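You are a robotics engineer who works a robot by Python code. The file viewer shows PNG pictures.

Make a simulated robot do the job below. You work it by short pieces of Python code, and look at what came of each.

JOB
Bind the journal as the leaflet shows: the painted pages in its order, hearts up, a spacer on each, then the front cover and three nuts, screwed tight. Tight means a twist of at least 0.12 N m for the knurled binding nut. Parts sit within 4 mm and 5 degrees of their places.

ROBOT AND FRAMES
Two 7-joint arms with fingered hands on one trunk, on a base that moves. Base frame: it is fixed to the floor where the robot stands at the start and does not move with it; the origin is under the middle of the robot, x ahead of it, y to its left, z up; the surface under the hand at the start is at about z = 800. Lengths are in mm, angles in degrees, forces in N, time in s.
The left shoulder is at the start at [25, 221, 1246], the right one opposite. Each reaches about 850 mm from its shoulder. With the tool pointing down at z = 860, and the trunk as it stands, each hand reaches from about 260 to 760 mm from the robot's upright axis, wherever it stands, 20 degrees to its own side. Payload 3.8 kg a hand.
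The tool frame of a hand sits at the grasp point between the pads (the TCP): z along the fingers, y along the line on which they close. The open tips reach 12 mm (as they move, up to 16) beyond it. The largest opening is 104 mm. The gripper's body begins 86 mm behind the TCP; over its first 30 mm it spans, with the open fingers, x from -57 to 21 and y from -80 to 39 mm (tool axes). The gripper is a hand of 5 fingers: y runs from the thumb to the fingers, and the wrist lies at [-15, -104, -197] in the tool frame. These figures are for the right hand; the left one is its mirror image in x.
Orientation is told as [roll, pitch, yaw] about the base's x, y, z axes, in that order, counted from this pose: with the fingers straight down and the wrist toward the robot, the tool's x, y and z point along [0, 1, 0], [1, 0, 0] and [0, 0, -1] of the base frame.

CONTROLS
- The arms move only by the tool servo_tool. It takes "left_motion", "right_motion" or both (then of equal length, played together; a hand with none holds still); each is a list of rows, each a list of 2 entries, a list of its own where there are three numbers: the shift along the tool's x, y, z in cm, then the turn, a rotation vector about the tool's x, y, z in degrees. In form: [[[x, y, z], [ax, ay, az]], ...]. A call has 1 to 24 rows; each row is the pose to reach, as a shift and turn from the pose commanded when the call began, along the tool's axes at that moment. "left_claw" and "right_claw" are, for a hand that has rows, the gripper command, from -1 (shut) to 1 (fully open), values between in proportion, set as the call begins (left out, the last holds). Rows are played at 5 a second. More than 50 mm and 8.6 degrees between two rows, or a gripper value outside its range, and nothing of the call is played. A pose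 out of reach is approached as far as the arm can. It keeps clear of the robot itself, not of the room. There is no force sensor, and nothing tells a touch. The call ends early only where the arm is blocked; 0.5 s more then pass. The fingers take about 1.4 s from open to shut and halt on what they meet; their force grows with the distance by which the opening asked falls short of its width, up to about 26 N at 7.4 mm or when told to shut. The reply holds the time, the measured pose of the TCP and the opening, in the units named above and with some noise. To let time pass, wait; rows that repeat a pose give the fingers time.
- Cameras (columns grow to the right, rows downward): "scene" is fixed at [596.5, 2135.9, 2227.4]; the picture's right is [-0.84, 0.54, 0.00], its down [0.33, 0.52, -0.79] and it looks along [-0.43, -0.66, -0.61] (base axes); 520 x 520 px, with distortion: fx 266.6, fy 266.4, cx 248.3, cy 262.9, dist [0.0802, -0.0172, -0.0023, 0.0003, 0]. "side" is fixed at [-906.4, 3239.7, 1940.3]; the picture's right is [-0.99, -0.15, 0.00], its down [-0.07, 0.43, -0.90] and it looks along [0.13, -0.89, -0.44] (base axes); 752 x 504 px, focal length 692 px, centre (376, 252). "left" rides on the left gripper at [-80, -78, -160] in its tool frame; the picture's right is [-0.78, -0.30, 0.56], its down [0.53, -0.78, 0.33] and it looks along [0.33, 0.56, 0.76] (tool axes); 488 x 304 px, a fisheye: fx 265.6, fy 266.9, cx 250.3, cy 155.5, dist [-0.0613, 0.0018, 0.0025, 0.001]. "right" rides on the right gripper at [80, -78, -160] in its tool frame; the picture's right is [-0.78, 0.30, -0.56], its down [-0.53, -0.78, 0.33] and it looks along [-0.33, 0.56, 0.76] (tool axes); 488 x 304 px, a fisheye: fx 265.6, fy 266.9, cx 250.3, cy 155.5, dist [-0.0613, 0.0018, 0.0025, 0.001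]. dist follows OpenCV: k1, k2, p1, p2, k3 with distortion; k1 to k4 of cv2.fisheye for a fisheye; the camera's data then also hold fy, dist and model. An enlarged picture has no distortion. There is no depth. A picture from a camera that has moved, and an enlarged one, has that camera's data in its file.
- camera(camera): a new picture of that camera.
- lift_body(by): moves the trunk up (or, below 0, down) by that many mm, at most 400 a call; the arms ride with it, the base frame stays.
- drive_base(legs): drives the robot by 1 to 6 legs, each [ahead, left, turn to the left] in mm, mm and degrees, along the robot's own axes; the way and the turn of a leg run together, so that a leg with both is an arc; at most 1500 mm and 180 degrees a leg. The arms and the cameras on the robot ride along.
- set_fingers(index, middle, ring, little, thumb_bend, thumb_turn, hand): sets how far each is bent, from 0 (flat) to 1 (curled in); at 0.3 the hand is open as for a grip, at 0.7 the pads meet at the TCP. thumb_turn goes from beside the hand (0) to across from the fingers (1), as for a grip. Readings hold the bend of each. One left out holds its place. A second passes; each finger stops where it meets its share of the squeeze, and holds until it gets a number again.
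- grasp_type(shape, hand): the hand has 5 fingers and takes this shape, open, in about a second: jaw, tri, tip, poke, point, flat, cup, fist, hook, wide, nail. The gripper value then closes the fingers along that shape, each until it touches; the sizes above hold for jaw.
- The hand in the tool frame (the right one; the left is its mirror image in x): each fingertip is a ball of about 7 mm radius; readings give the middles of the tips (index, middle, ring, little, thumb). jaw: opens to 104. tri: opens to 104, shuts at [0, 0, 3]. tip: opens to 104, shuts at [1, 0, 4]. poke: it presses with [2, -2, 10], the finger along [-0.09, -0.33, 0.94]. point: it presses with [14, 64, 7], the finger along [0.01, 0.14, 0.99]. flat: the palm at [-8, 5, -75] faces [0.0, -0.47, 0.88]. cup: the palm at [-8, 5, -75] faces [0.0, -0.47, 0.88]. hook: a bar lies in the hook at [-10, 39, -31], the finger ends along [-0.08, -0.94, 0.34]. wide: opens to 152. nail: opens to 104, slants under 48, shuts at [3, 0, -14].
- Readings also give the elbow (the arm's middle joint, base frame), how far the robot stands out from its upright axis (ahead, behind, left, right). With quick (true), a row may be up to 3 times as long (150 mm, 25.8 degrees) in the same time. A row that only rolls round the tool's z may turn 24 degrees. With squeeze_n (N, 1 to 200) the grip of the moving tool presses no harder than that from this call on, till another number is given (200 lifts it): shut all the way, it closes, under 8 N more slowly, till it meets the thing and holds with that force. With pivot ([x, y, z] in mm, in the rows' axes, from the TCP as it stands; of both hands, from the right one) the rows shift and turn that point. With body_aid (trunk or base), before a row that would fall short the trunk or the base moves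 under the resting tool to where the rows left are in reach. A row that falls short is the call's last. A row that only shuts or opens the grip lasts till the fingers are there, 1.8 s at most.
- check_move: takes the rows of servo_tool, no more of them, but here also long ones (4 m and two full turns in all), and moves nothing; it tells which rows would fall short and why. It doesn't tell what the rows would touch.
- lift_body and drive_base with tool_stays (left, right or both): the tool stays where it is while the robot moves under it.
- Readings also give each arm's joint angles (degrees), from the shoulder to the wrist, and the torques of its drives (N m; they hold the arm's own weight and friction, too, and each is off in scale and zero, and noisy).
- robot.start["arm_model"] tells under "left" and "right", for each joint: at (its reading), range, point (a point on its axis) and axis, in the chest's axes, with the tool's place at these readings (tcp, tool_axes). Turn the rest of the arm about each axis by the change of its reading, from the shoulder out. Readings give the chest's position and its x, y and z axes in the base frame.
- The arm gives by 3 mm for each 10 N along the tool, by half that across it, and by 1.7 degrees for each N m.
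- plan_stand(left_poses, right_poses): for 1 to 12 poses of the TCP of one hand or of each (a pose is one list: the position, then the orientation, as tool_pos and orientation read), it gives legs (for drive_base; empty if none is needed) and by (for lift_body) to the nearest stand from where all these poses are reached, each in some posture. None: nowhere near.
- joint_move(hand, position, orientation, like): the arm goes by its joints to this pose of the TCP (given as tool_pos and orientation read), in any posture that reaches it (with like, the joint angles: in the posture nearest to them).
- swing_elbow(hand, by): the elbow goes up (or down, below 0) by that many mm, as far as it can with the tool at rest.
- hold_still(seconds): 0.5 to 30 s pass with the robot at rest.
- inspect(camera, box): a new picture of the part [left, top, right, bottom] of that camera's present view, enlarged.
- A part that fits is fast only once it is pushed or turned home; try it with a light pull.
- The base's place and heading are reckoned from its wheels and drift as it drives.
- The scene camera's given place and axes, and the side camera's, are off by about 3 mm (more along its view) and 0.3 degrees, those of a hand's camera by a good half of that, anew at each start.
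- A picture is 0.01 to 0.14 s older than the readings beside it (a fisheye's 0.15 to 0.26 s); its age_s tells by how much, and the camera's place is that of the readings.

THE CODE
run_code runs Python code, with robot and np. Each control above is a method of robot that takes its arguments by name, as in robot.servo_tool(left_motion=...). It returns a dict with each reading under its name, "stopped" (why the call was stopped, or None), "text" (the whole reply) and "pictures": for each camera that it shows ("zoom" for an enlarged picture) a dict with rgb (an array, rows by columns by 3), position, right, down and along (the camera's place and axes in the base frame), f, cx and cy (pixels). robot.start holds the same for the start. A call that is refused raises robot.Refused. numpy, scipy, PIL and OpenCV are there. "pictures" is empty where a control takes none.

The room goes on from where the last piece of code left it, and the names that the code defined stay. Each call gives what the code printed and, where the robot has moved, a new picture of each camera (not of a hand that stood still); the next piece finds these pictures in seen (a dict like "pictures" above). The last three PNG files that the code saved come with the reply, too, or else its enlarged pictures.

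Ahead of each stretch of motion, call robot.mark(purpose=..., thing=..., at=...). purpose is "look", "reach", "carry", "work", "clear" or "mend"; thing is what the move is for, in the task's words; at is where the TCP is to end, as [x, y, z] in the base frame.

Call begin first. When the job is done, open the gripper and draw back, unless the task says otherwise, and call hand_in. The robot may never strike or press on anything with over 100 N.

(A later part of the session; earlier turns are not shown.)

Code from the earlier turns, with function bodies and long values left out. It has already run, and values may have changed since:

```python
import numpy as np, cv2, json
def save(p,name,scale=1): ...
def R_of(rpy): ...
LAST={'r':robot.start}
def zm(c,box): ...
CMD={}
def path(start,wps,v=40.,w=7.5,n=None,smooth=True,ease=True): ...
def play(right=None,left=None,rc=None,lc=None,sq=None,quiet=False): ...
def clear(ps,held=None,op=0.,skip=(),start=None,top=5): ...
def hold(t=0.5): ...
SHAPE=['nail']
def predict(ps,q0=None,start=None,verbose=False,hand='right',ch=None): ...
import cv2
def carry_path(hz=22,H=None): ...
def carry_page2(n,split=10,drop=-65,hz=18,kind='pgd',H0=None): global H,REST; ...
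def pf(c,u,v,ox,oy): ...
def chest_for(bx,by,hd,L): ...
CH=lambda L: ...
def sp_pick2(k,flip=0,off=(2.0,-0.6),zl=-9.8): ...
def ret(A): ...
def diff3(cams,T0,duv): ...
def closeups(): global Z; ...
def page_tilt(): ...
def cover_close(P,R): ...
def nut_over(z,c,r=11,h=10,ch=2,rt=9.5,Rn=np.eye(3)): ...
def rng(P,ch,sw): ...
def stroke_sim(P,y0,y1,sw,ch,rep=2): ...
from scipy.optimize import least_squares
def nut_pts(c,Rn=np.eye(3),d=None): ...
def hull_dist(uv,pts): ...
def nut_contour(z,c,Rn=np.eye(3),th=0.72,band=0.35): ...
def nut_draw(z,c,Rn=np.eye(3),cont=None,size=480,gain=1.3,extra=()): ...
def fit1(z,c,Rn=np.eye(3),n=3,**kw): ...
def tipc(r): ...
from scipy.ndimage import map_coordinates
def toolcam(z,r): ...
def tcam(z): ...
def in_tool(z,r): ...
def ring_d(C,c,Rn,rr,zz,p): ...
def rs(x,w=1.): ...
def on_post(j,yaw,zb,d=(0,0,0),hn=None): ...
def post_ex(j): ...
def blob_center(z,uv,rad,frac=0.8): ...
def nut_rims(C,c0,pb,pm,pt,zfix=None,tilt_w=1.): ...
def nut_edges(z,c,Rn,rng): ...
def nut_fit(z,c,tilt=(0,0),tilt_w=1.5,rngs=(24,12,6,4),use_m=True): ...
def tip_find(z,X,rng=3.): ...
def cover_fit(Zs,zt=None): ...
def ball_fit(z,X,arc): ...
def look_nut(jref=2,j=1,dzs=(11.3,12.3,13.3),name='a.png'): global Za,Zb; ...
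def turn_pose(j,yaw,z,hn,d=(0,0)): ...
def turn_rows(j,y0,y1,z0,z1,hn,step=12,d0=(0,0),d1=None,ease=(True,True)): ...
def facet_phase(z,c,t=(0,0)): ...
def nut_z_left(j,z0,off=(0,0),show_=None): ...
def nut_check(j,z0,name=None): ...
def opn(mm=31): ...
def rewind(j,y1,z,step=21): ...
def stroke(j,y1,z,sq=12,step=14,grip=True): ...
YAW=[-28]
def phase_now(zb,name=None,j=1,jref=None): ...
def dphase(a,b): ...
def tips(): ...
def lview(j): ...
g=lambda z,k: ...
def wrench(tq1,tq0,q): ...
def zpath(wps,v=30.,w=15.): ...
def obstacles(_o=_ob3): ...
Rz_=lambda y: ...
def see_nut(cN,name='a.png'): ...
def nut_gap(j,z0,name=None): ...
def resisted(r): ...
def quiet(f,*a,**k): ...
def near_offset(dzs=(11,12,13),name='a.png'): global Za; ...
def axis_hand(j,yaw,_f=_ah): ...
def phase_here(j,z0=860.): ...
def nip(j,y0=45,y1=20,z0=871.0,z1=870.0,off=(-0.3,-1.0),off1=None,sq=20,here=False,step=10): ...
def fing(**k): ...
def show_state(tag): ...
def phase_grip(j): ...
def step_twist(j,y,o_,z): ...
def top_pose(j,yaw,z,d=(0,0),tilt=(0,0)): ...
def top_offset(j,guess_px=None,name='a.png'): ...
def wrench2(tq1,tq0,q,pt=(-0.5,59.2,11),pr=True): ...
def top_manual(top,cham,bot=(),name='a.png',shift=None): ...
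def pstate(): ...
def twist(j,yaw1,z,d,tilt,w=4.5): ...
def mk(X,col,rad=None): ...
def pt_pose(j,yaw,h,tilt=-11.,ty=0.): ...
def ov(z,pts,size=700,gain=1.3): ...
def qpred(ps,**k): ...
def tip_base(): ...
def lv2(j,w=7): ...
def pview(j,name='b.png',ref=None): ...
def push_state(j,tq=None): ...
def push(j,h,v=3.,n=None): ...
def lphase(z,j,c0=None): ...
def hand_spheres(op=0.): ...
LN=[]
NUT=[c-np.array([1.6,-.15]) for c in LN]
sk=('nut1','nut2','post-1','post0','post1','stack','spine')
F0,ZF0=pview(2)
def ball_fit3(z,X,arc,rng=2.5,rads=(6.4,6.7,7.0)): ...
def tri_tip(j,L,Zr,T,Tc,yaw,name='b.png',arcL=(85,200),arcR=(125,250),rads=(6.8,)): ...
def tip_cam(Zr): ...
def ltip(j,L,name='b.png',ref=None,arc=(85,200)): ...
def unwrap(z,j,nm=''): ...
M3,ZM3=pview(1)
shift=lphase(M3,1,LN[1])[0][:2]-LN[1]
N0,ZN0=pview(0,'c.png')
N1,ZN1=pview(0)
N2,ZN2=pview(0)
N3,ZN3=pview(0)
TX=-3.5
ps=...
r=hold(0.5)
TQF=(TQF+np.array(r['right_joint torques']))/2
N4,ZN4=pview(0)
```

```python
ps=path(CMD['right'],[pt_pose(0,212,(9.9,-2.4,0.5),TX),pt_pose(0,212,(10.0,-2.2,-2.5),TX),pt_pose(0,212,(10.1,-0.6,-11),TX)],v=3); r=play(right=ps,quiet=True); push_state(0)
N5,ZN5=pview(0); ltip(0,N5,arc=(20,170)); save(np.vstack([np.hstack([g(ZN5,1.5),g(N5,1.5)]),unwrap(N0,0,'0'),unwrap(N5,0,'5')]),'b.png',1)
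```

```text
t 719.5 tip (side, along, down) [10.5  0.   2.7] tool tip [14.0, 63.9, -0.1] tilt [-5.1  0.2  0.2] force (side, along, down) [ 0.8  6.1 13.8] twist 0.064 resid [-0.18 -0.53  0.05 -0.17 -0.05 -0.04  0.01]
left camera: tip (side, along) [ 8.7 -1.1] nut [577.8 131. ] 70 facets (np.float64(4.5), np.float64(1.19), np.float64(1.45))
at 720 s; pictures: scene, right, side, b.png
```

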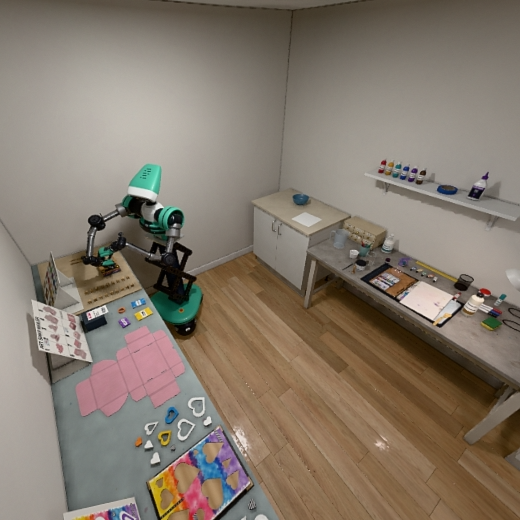

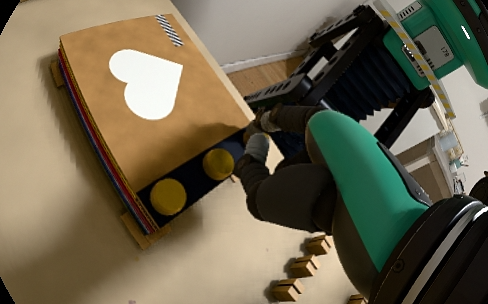

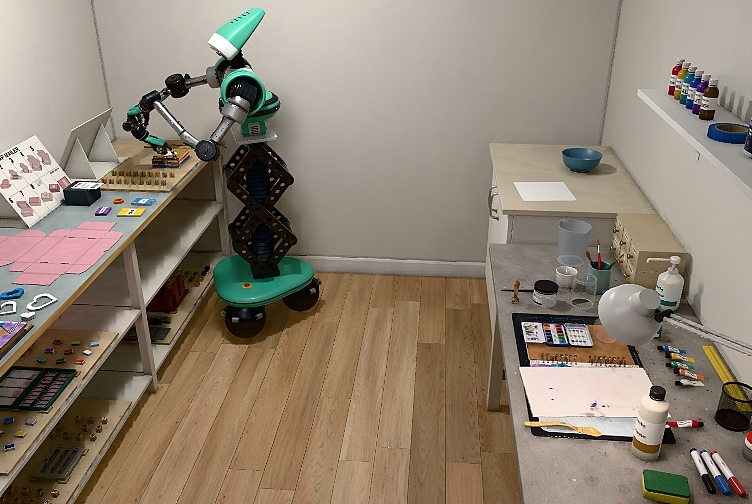

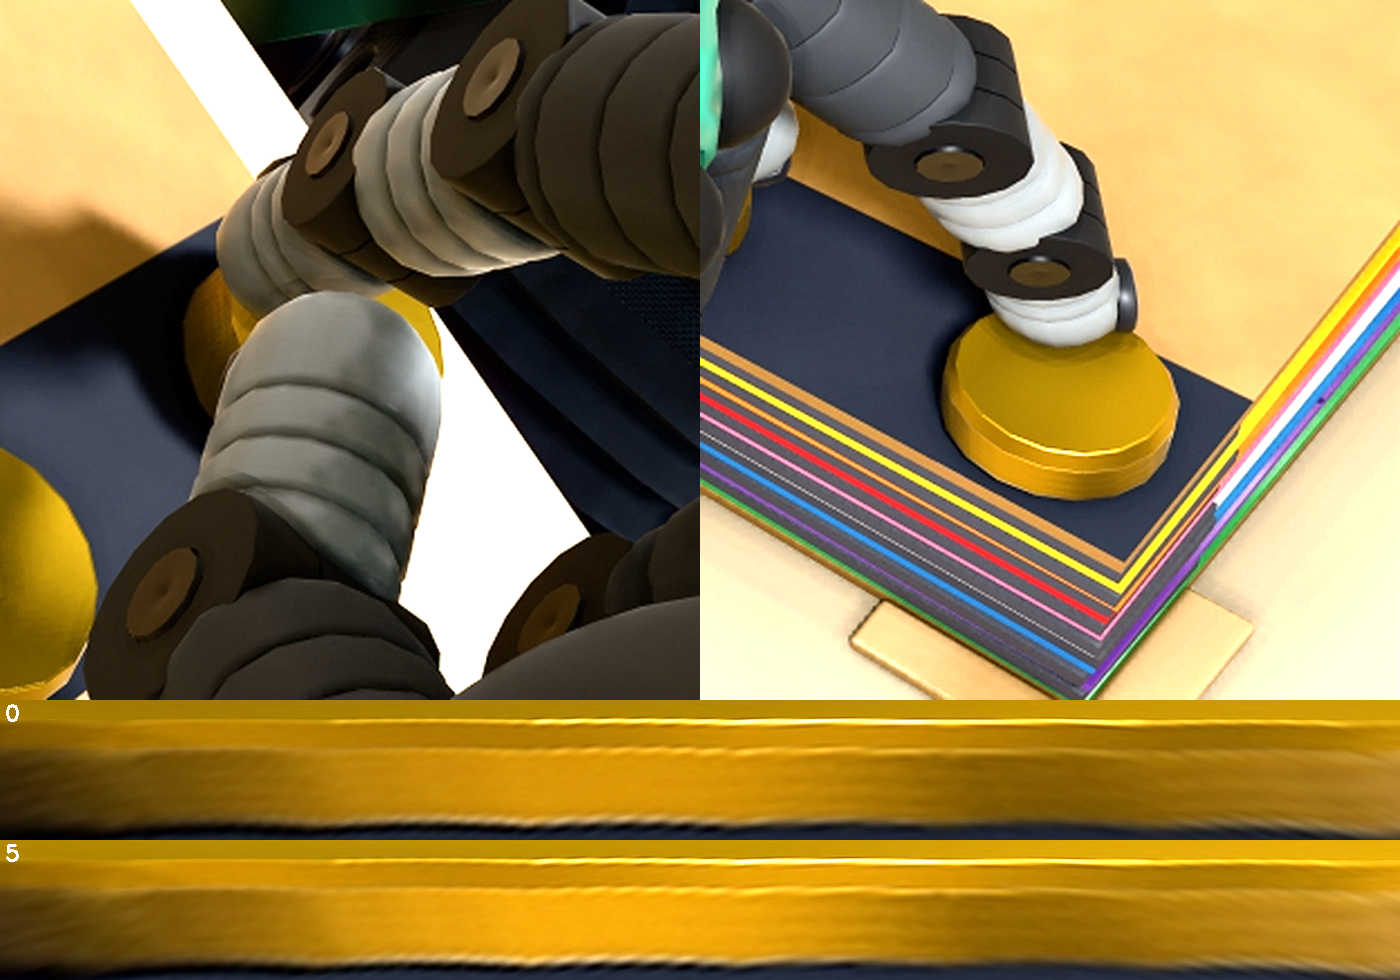

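```python
push(0,(9.4,3.7,-26),v=4.2)
N6,ZN6=pview(0); ltip(0,N6,arc=(20,170)); save(np.vstack([np.hstack([g(ZN6,1.5),g(N6,1.5)]),unwrap(N0,0,'0'),unwrap(N5,0,'5'),unwrap(N6,0,'6')]),'b.png',1)
```

```text
t 721.0 tip (side, along, down) [9.9 1.  5.1] tool tip [15.1, 63.8, 0.7] tilt [-7.4  0.6 -0.1] force (side, along, down) [-0.5 17.6 35.8] twist 0.174 resid [-0.15 -0.74 -0.05 -0.3  -0.05 -0.04  0.03]
left camera: tip (side, along) [ 8.4 -0.2] nut [577.7 130.1] 69 facets (np.float64(5.0), np.float64(1.26), np.float64(1.47))
at 721 s; pictures: scene, right, side, b.png
```

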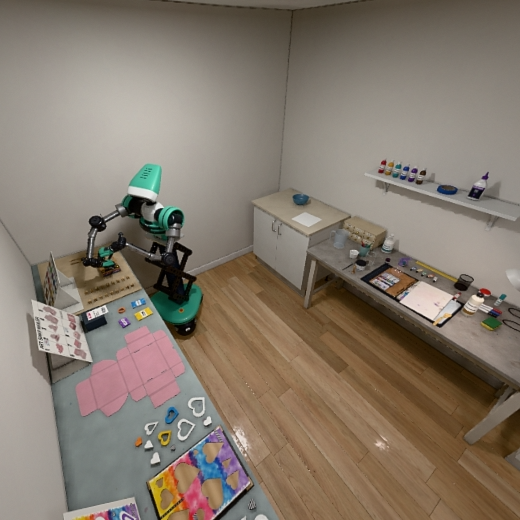

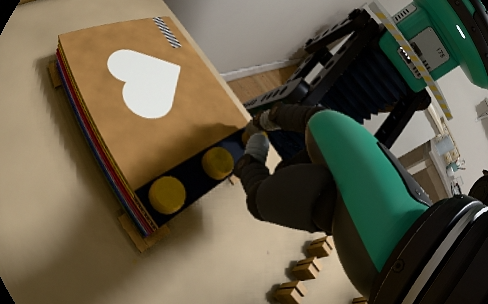

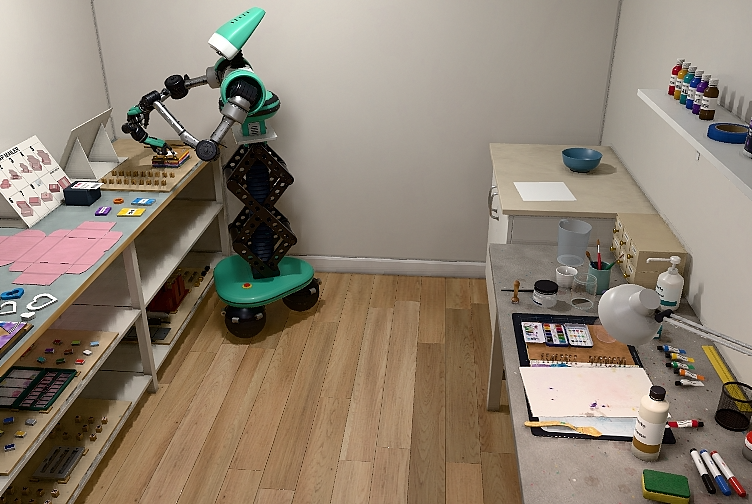

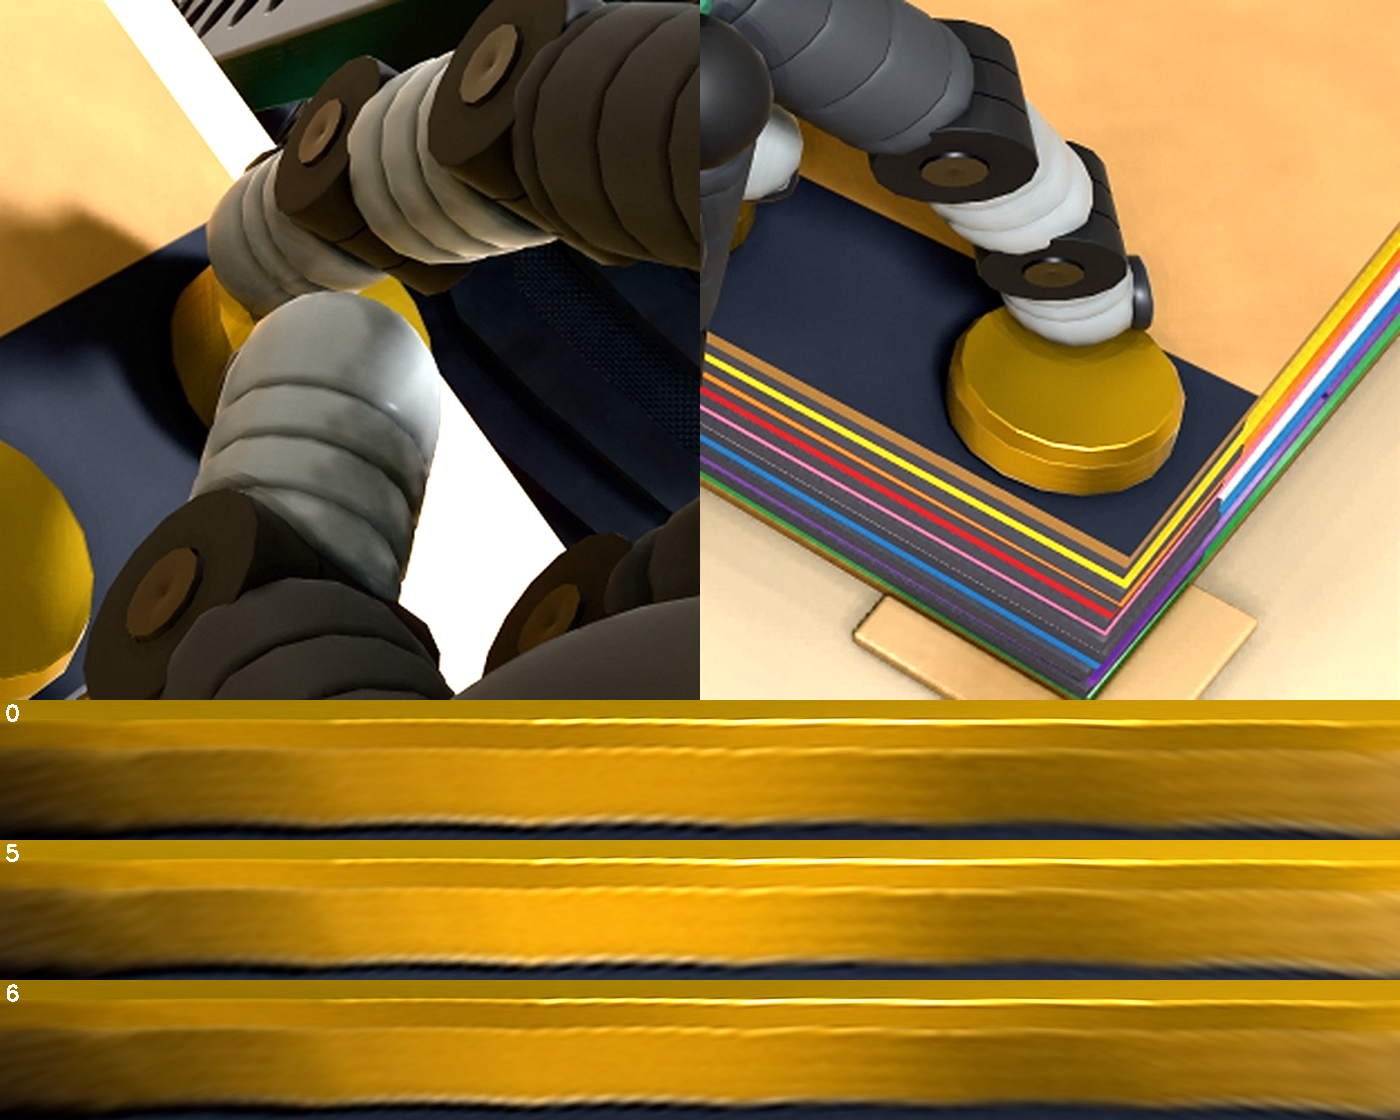

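```python
def pshift(A,B,box):
    a=cv2.GaussianBlur(g(A,1.3).astype(np.float32),(0,0),1.5); b=cv2.GaussianBlur(g(B,1.3).astype(np.float32),(0,0),1.5)
    x0,y0,x1,y1=box; Y,X=np.mgrid[y0:y1:2,x0:x1:2].astype(float); T=a[y0:y1:2,x0:x1:2]
    def rs(p):
        I=np.stack([map_coordinates(b[...,k],[Y+p[1],X+p[0]],order=1,mode='nearest') for k in range(3)],-1); return ((I-I.mean((0,1)))*p[2]-(T-T.mean((0,1)))).ravel()
    best=min((least_squares(rs,[dx,dy,1],diff_step=None,x_scale=[1,1,.05]) for dx,dy in((0,0),(5,-4),(-6,4))),key=lambda s:s.cost); return best.x[:2].round(1)
BX={'nut front':(300,440,420,512),'nut right':(440,380,490,470),'nut left':(232,380,275,460),'cover corner':(395,535,450,580),'strip end':(520,385,560,425),'mid corner':(380,610,425,655),'low corner':(365,660,415,698),'jig left':(143,595,195,660),'jig right':(505,600,562,660),'page dot':(605,392,635,420)}
for nm,B in(('N1 24N',N1),('N3 42N',N3),('N6 36N',N6),('N4 free',N4)):
    print(nm,{k:tuple(map(float,pshift(N0,B,b))) for k,b in BX.items()})
```

```text
N1 24N {'nut front': (3.2, -3.7), 'nut right': (2.9, -3.7), 'nut left': (2.6, -4.2), 'cover corner': (5.0, -4.0), 'strip end': (5.0, -4.0), 'mid corner': (5.0, -4.0), 'low corner': (5.0, -4.0), 'jig left': (5.0, -4.0), 'jig right': (0.5, -3.7), 'page dot': (0.0, 0.0)}
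N3 42N {'nut front': (6.3, -7.1), 'nut right': (5.9, -6.9), 'nut left': (5.9, -6.9), 'cover corner': (5.0, -4.0), 'strip end': (5.0, -4.0), 'mid corner': (5.0, -4.0), 'low corner': (5.0, -4.0), 'jig left': (2.6, -6.8), 'jig right': (5.0, -4.0), 'page dot': (-6.0, 4.0)}
N6 36N {'nut front': (9.5, -9.7), 'nut right': (9.6, -9.5), 'nut left': (8.9, -10.3), 'cover corner': (5.0, -4.0), 'strip end': (9.0, -9.5), 'mid corner': (-6.0, 4.0), 'low corner': (0.0, 0.0), 'jig left': (5.0, -4.0), 'jig right': (5.0, -4.0), 'page dot': (-4.8, 5.3)}
N4 free {'nut front': (3.1, -0.8), 'nut right': (3.1, -1.1), 'nut left': (2.9, -0.8), 'cover corner': (5.0, -4.0), 'strip end': (0.9, -0.8), 'mid corner': (0.0, 0.0), 'low corner': (3.1, -1.2), 'jig left': (0.6, 1.8), 'jig right': (0.0, 0.0), 'page dot': (-0.3, 3.2)}
at 721 s; pictures: none, as the robot has not moved
```

```python
def pshift(A,B,box,m=16):
    a=cv2.GaussianBlur(g(A,1.3).astype(np.float32),(0,0),1.5); b=cv2.copyMakeBorder(cv2.GaussianBlur(g(B,1.3).astype(np.float32),(0,0),1.5),m,m,m,m,cv2.BORDER_REPLICATE)
    x0,y0,x1,y1=box; c=cv2.matchTemplate(b[y0:y1+2*m,x0:x1+2*m],a[y0:y1,x0:x1],cv2.TM_CCOEFF_NORMED); v,u=np.unravel_index(c[2:-2,2:-2].argmax(),(2*m-3,2*m-3)); v+=2;u+=2
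    Y,X=np.mgrid[-1:2,-1:2]; Aq=np.stack([X*X,X*Y,Y*Y,X,Y,X*0+1],-1).reshape(-1,6); k=np.linalg.lstsq(Aq,c[v-1:v+2,u-1:u+2].ravel().astype(float),rcond=None)[0]
    o=-np.linalg.solve([[2*k[0],k[1]],[k[1],2*k[2]]],k[3:5]); return np.round([u-m+o[0],v-m+o[1]],1)
for k,b in BX.items():
    print(f'{k:13s}',*[f'{nm} {pshift(N0,B,b)}' .ljust(24) for nm,B in(('24N',N1),('42N',N3),('free',N4),('14N',N5),('36N',N6))])
```

```text
nut front     24N [ 2.9 -3.7]          42N [ 6.1 -7.1]          free [ 3.1 -0.7]         14N [ 4.  -4.7]          36N [ 9.7 -9.7]         
nut right     24N [ 2.9 -3.5]          42N [ 5.9 -7. ]          free [ 3.  -0.7]         14N [ 4.  -4.7]          36N [ 9.7 -9.6]         
nut left      24N [ 2.7 -4.1]          42N [ 5.7 -7.5]          free [ 3.  -0.6]         14N [ 3.6 -5.2]          36N [  9. -10.]         
cover corner  24N [ 2.7 -3.8]          42N [ 5.5 -7.4]          free [ 3.  -0.8]         14N [ 3.8 -4.8]          36N [ 9.1 -9.9]         
strip end     24N [ 2.6 -3.6]          42N [ 5.2 -7. ]          free [ 2.8 -0.6]         14N [ 3.6 -4.6]          36N [ 9.  -9.6]         
mid corner    24N [ 2.5 -3.8]          42N [ 5.  -7.5]          free [ 2.9 -0.8]         14N [ 3.6 -4.8]          36N [ 8.3 -9.8]         
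low corner    24N [ 2. -4.]            42N [ 4.2 -7.9]          free [ 2.9 -0.9]         14N [ 3.2 -4.8]          36N [  7.3 -10.1]       
jig left      24N [ 1.6 -4.3]          42N [ 2.7 -6.9]          free [1.  1.7]           14N [ 1.3 -2.5]          36N [ 4.2 -7.4]         
jig right     24N [ 1.5 -4.1]          42N [ 1.9 -6.7]          free [0.4 2.2]           14N [ 0.6 -2. ]          36N [ 4.  -6.9]         
page dot      24N [ 2.  -3.6]          42N [ 3.6 -6.5]          free [ 2.5 -0.5]         14N [ 3.  -4.3]          36N [ 7.2 -9.2]
at 721 s; pictures: none, as the robot has not moved
```

```python
LN[2]=LN[2]+shift; NUT[2]=LN[2]-np.array([1.6,-.15])
ps=[pt_pose(0,212,(9.6,0.5,-14),TX),pt_pose(0,212,(9.8,-1.5,-2),TX)]
ps+=path(ps[-1],[pt_pose(0,207,(9,0,14),TX),pt_pose(2,146,(9,-3,15),TX),pt_pose(2,140,(9.0,-3.5,2.0),TX)],v=16,w=7.5); o=predict(ps); clear(ps[2:],top=8,start=ps[1])
clear([pt_pose(2,140,(8,0,-4),TX-5)],start=pt_pose(2,140,(8,-2,15),TX),top=3,skip=sk)
assert o['m']>5 and o['w']>120
robot.mark(purpose='reach',thing='far binding nut',at=[float(x) for x in ps[-1][0]])
r=play(right=ps); YAW[0]=140; TQF=np.array(r['right_joint torques']); push_state(2); G0,ZG0=pview(2,'c.png'); h=tri_tip(2,G0,ZG0,tip_base(),tip_cam(ZG0),140,name='b.png')
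N7=lv2(0); save(np.vstack([unwrap(N0,0,'near before'),unwrap(N7,0,'near after'),unwrap(F0,2,'far before'),unwrap(G0,2,'far now')]),'c.png',1)
```

```text
predict: margin 14 (joint 6, row 3) wall 242 elbow z min 1195 max step 6 end [  81   48 -100   63  132  -80 -110] [ 579 -139 1197]
clear: hand-nut2 3@12.0, hand-post-1 5@0.2, hand-post1 7@12.0, hand-stack 11@0.2, hand-spine 11@0.2, hand-nut1 16@5.8, hand-post0 19@6.2, hand-leaflet 23@9.0
clear: hand-leaflet 34@0.5, hand-easel 38@1.0, hand-board 52@1.0
t=724.2 stopped=None
 right: pos [729.3, 100.5, 875.0] rpy [0.0, -3.6, 139.8] open 95.9 q [78.7, 47.5, -99.3, 62.4, 131.4, -79.1, -110.9] el [579.8, -139.7, 1188.1] wall 241
   err [ 0.39 -0.32 -1.04] rot [ 0.06  0.08 -0.2 ] tq [15.27, 0.59, 5.36, 1.38, 0.75, -0.27, 0.02]
 chest [173.7, 129.1, 1247.4]
t 724.2 tip (side, along, down) [ 8.4 -1.7 -2.1] tool tip [13.8, 63.9, -0.1] tilt [-3.6 -0.   0.2] force (side, along, down) [0. 0. 0.] twist 0.0 resid [0. 0. 0. 0. 0. 0. 0.]
left [ 8.5 -3.7 -3.6] 99 right [ 9.3 -5.9 -3.6] 17 both [ 8.7 -4.7 -2.3] resid 0.09
at 724 s; pictures: scene, right, side, b.png, c.png
```

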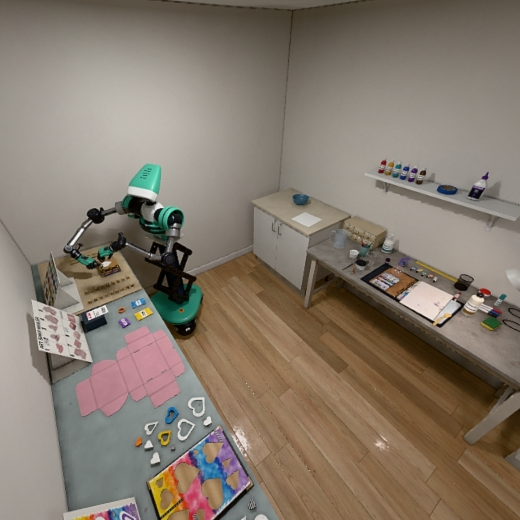

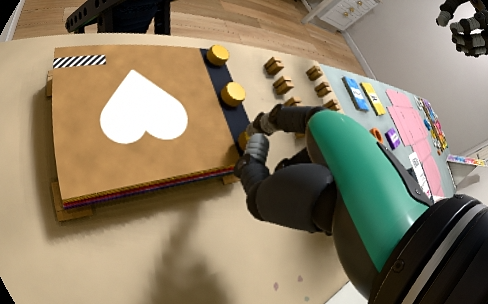

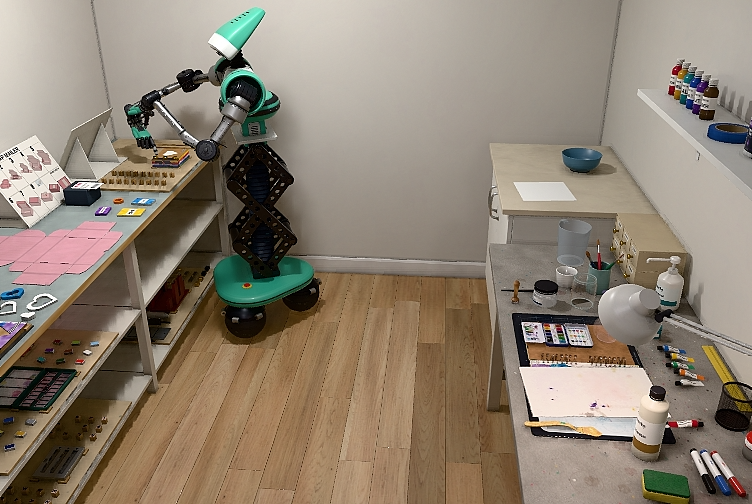

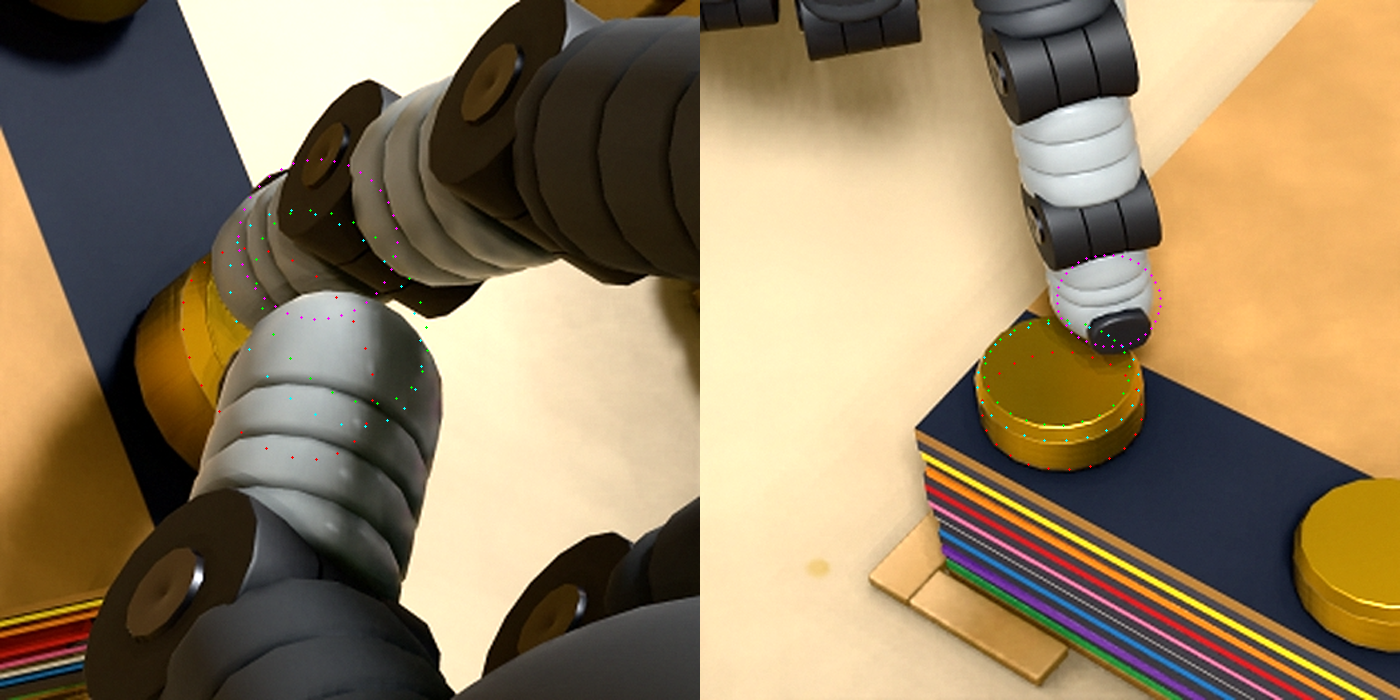

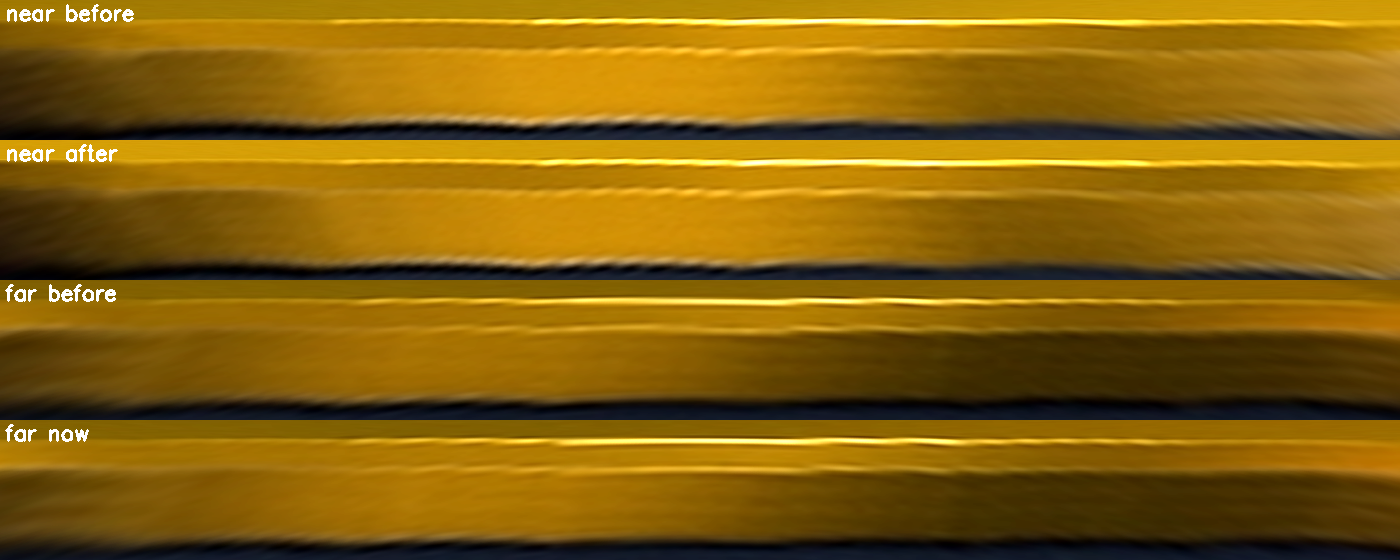

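```python
robot.mark(purpose='work',thing='far binding nut',at=[float(x) for x in pt_pose(2,140,(9.7,2.2,-29.5),TX)[0]])
ps=path(CMD['right'],[pt_pose(2,140,(9.6,-3.9,-2.5),TX),pt_pose(2,140,(9.8,-2.1,-11),TX),pt_pose(2,140,(9.8,0.2,-20),TX)],v=4); r=play(right=ps,quiet=True); push_state(2)
G1,ZG1=pview(2); ltip(2,G1); save(np.vstack([np.hstack([g(ZG1,1.5),g(G1,1.5)]),unwrap(G0,2,'0'),unwrap(G1,2,'1')]),'b.png',1)
```

```text
t 726.0 tip (side, along, down) [ 8.3 -0.8  3.3] tool tip [13.8, 63.9, -0.1] tilt [-6.6 -0.1  0.4] force (side, along, down) [ 1.1 10.8 24.5] twist 0.09 resid [-0.52  0.14  0.11 -0.31  0.15 -0.01 -0.1 ]
left camera: tip (side, along) [ 8.2 -1. ] nut [677.8 138.9] 96 facets (np.float64(1.5), np.float64(0.93), np.float64(1.31))
at 726 s; pictures: scene, right, side, b.png
```

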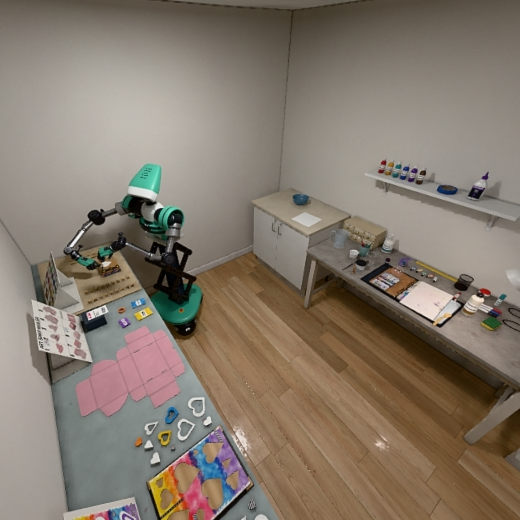

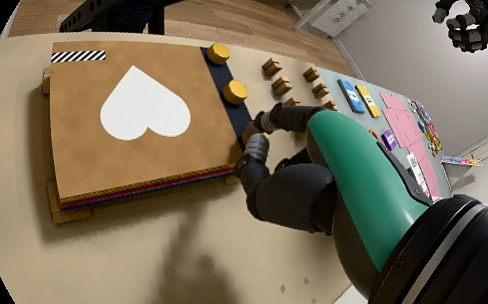

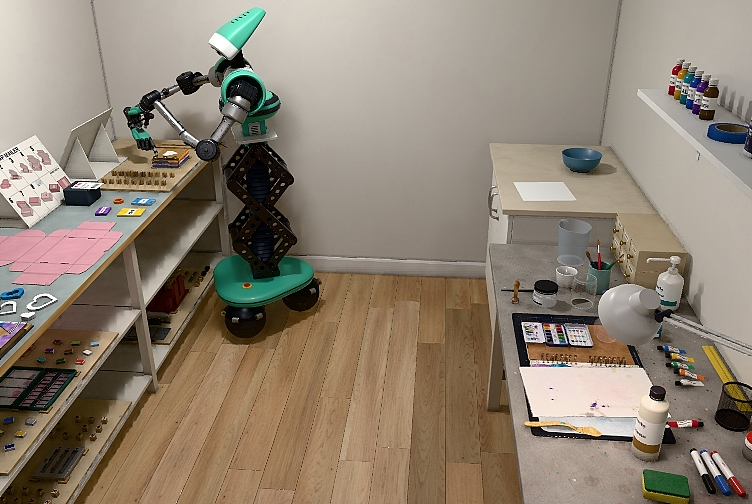

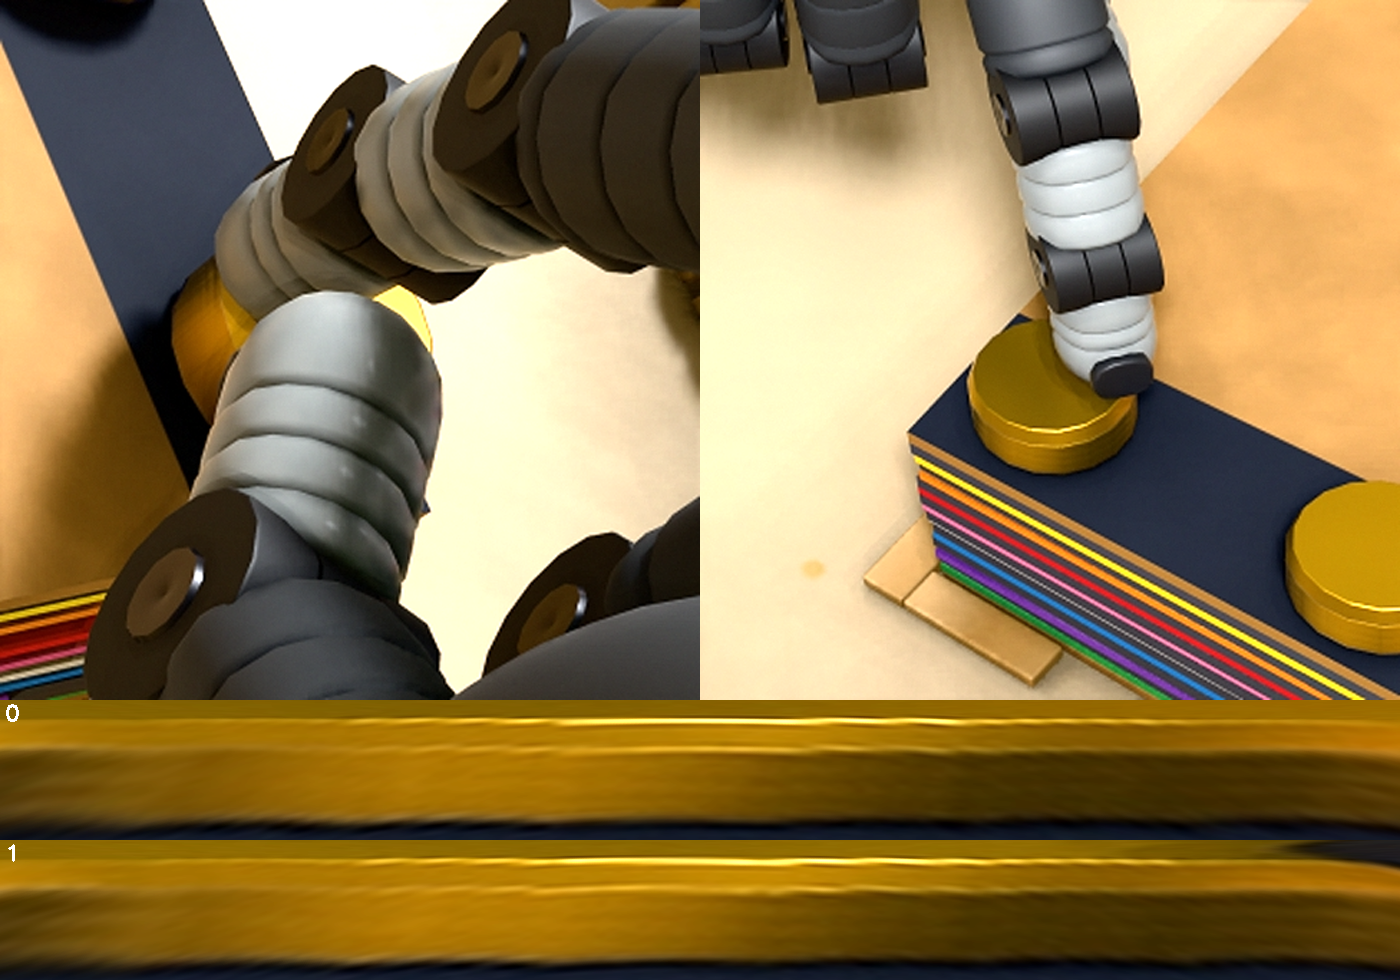

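```python
push(2,(9.3,3.9,-31),v=3.9)
G2,ZG2=pview(2); ltip(2,G2); save(np.vstack([np.hstack([g(ZG2,1.5),g(G2,1.5)]),unwrap(G0,2,'0'),unwrap(G1,2,'1'),unwrap(G2,2,'2')]),'b.png',1)
```

```text
t 727.4 tip (side, along, down) [8.3 1.1 2.1] tool tip [14.0, 64.1, -1.1] tilt [-8.7 -0.2  0.2] force (side, along, down) [ 1.3 19.1 38.6] twist 0.157 resid [-0.76  0.33  0.26 -0.26  0.18 -0.   -0.12]
left camera: tip (side, along) [8.3 1.8] nut [677.9 140.4] 92 facets (np.float64(1.5), np.float64(1.05), np.float64(1.26))
at 727 s; pictures: scene, right, side, b.png
```

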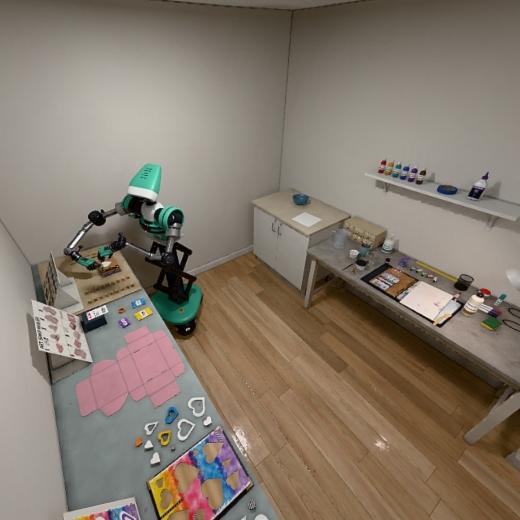

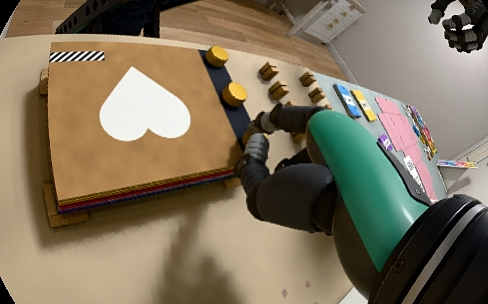

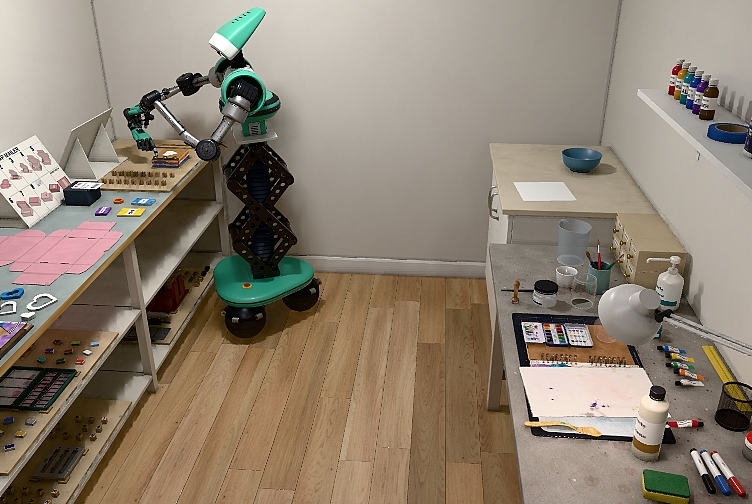

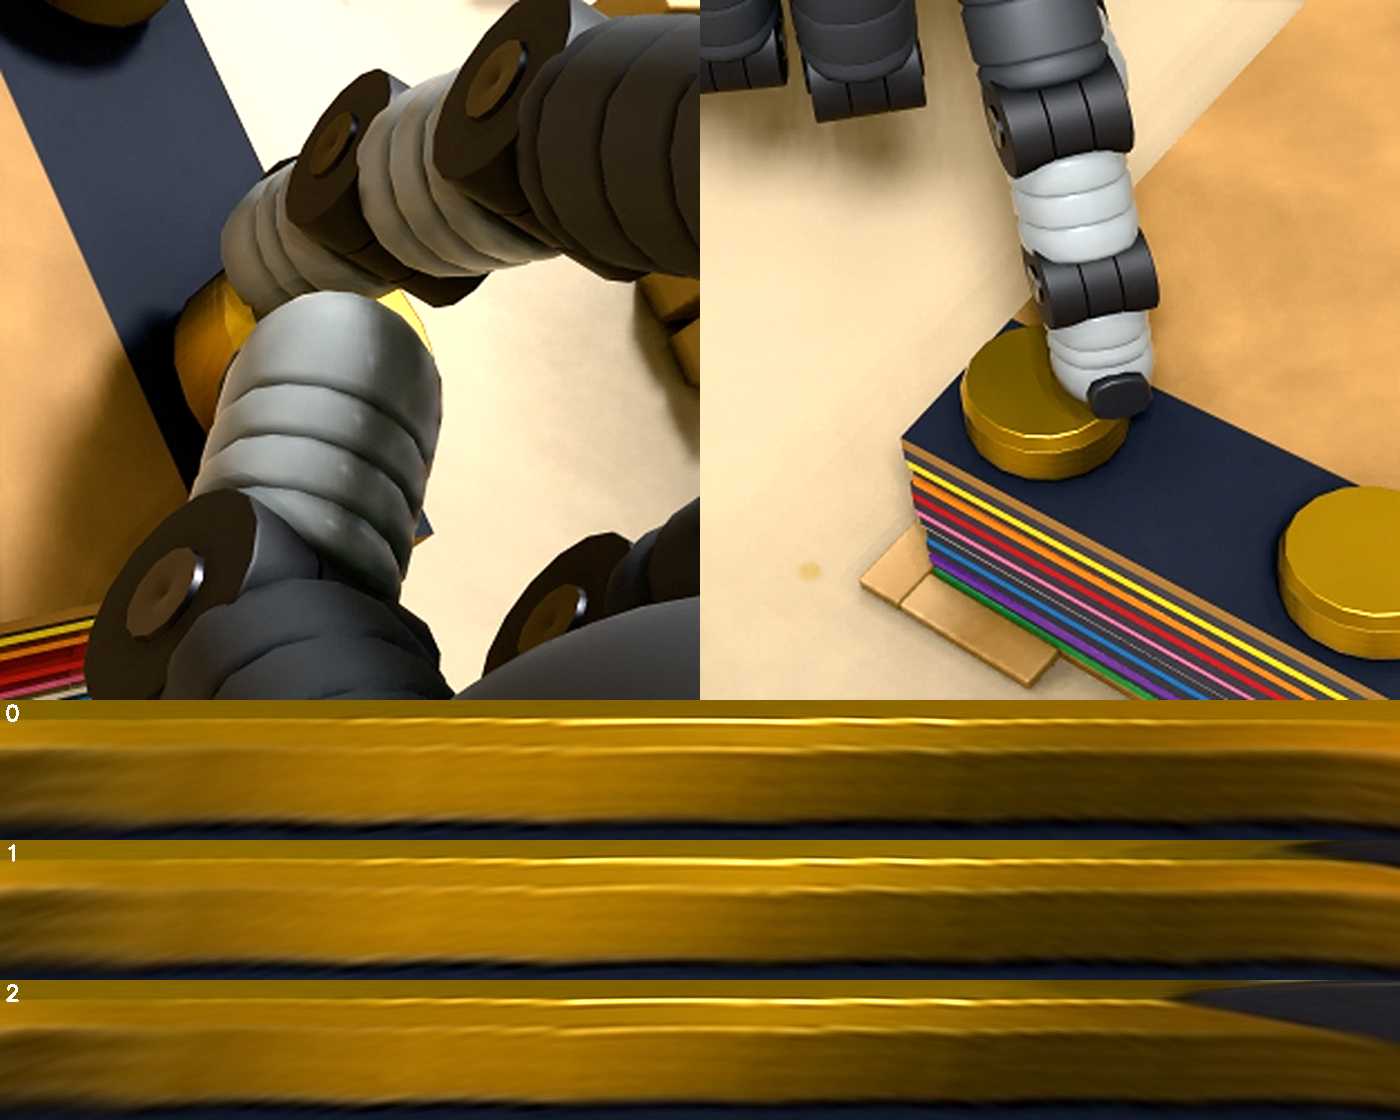

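```python
ps=[pt_pose(2,140,(9.5,0.8,-17),TX),pt_pose(2,140,(9.5,-1.5,-2),TX)]
ps+=path(ps[-1],[pt_pose(2,140,(9.5,0,30),TX),(np.array([665,55,1020.]),R_of([0,0,142]))],v=32,w=5); o=predict(ps); clear(ps[2:],top=8,start=ps[1],skip=sk)
assert o['m']>5 and o['w']>120
robot.mark(purpose='clear',thing='journal',at=[float(x) for x in ps[-1][0]])
r=play(right=ps)
r=robot.grasp_type(shape='jaw',hand='right'); LAST['r']=r; SHAPE[0]='jaw'; print(r['right_opening'],r['right_fingertips'])
LE=[lv2(j) for j in range(3)]; LWE=zm('left',[345,120,475,250])
for j in range(3):
    c,t,n,ph=lphase(LE[j],j,LN[j]); print(j,c,t,n,ph)
save(np.vstack([unwrap(N0,0,'near before'),unwrap(LE[0],0,'near end'),unwrap(M3,1,'middle before'),unwrap(LE[1],1,'middle end'),unwrap(G0,2,'far before'),unwrap(LE[2],2,'far end')]),'c.png',1)
save(np.vstack([np.hstack([g(LWE,1.25),g(LE[0],1.4)]),np.hstack([g(LE[1],1.4),g(LE[2],1.4)])]),'b.png',1)
```

```text
predict: margin 27 (joint 6, row 9) wall 145 elbow z min 1187 max step 7 end [ 96  69 -95  96 128 -88 -92] [ 532 -238 1251]
clear: hand-leaflet 38@1.0, hand-easel 51@0.2, hand-board 58@0.2, hand-blocks 138@0.2, hand-lefthand 140@4.0, hand-leftwrist 191@7.0, hand-rails 235@0.2, hand-wall 274@7.0
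t=729.6 stopped=None
 right: pos [665.8, 55.6, 1020.6] rpy [0.1, 0.1, 141.7] open 96.0 q [94.3, 69.8, -96.2, 96.9, 126.9, -85.8, -92.4] el [532.9, -239.2, 1249.7] wall 144
   err [0.8 0.6 0.6] rot [-0.14 -0.02 -0.3 ] tq [11.63, -1.14, 6.51, 0.79, 0.93, -0.17, -0.07]
 chest [173.2, 128.1, 1248.0]
93.9 [[5.8, 57.5, 2.8], [-11.0, 54.9, 4.0], [-27.3, 51.2, 2.0], [-41.6, 46.6, -13.4], [0.5, -56.2, 2.9]]
0 [577.77 131.54 860.  ] [-0.  0.] 88 (np.float64(21.5), np.float64(1.09), np.float64(1.4))
1 [627.39 134.77 860.  ] [-0.01 -0.03] 95 (np.float64(10.0), np.float64(0.99), np.float64(1.39))
2 [677.31 138.19 860.  ] [-0.03 -0.03] 113 (np.float64(1.5), np.float64(0.98), np.float64(1.21))
at 731 s; pictures: scene, right, side, c.png, b.png
```

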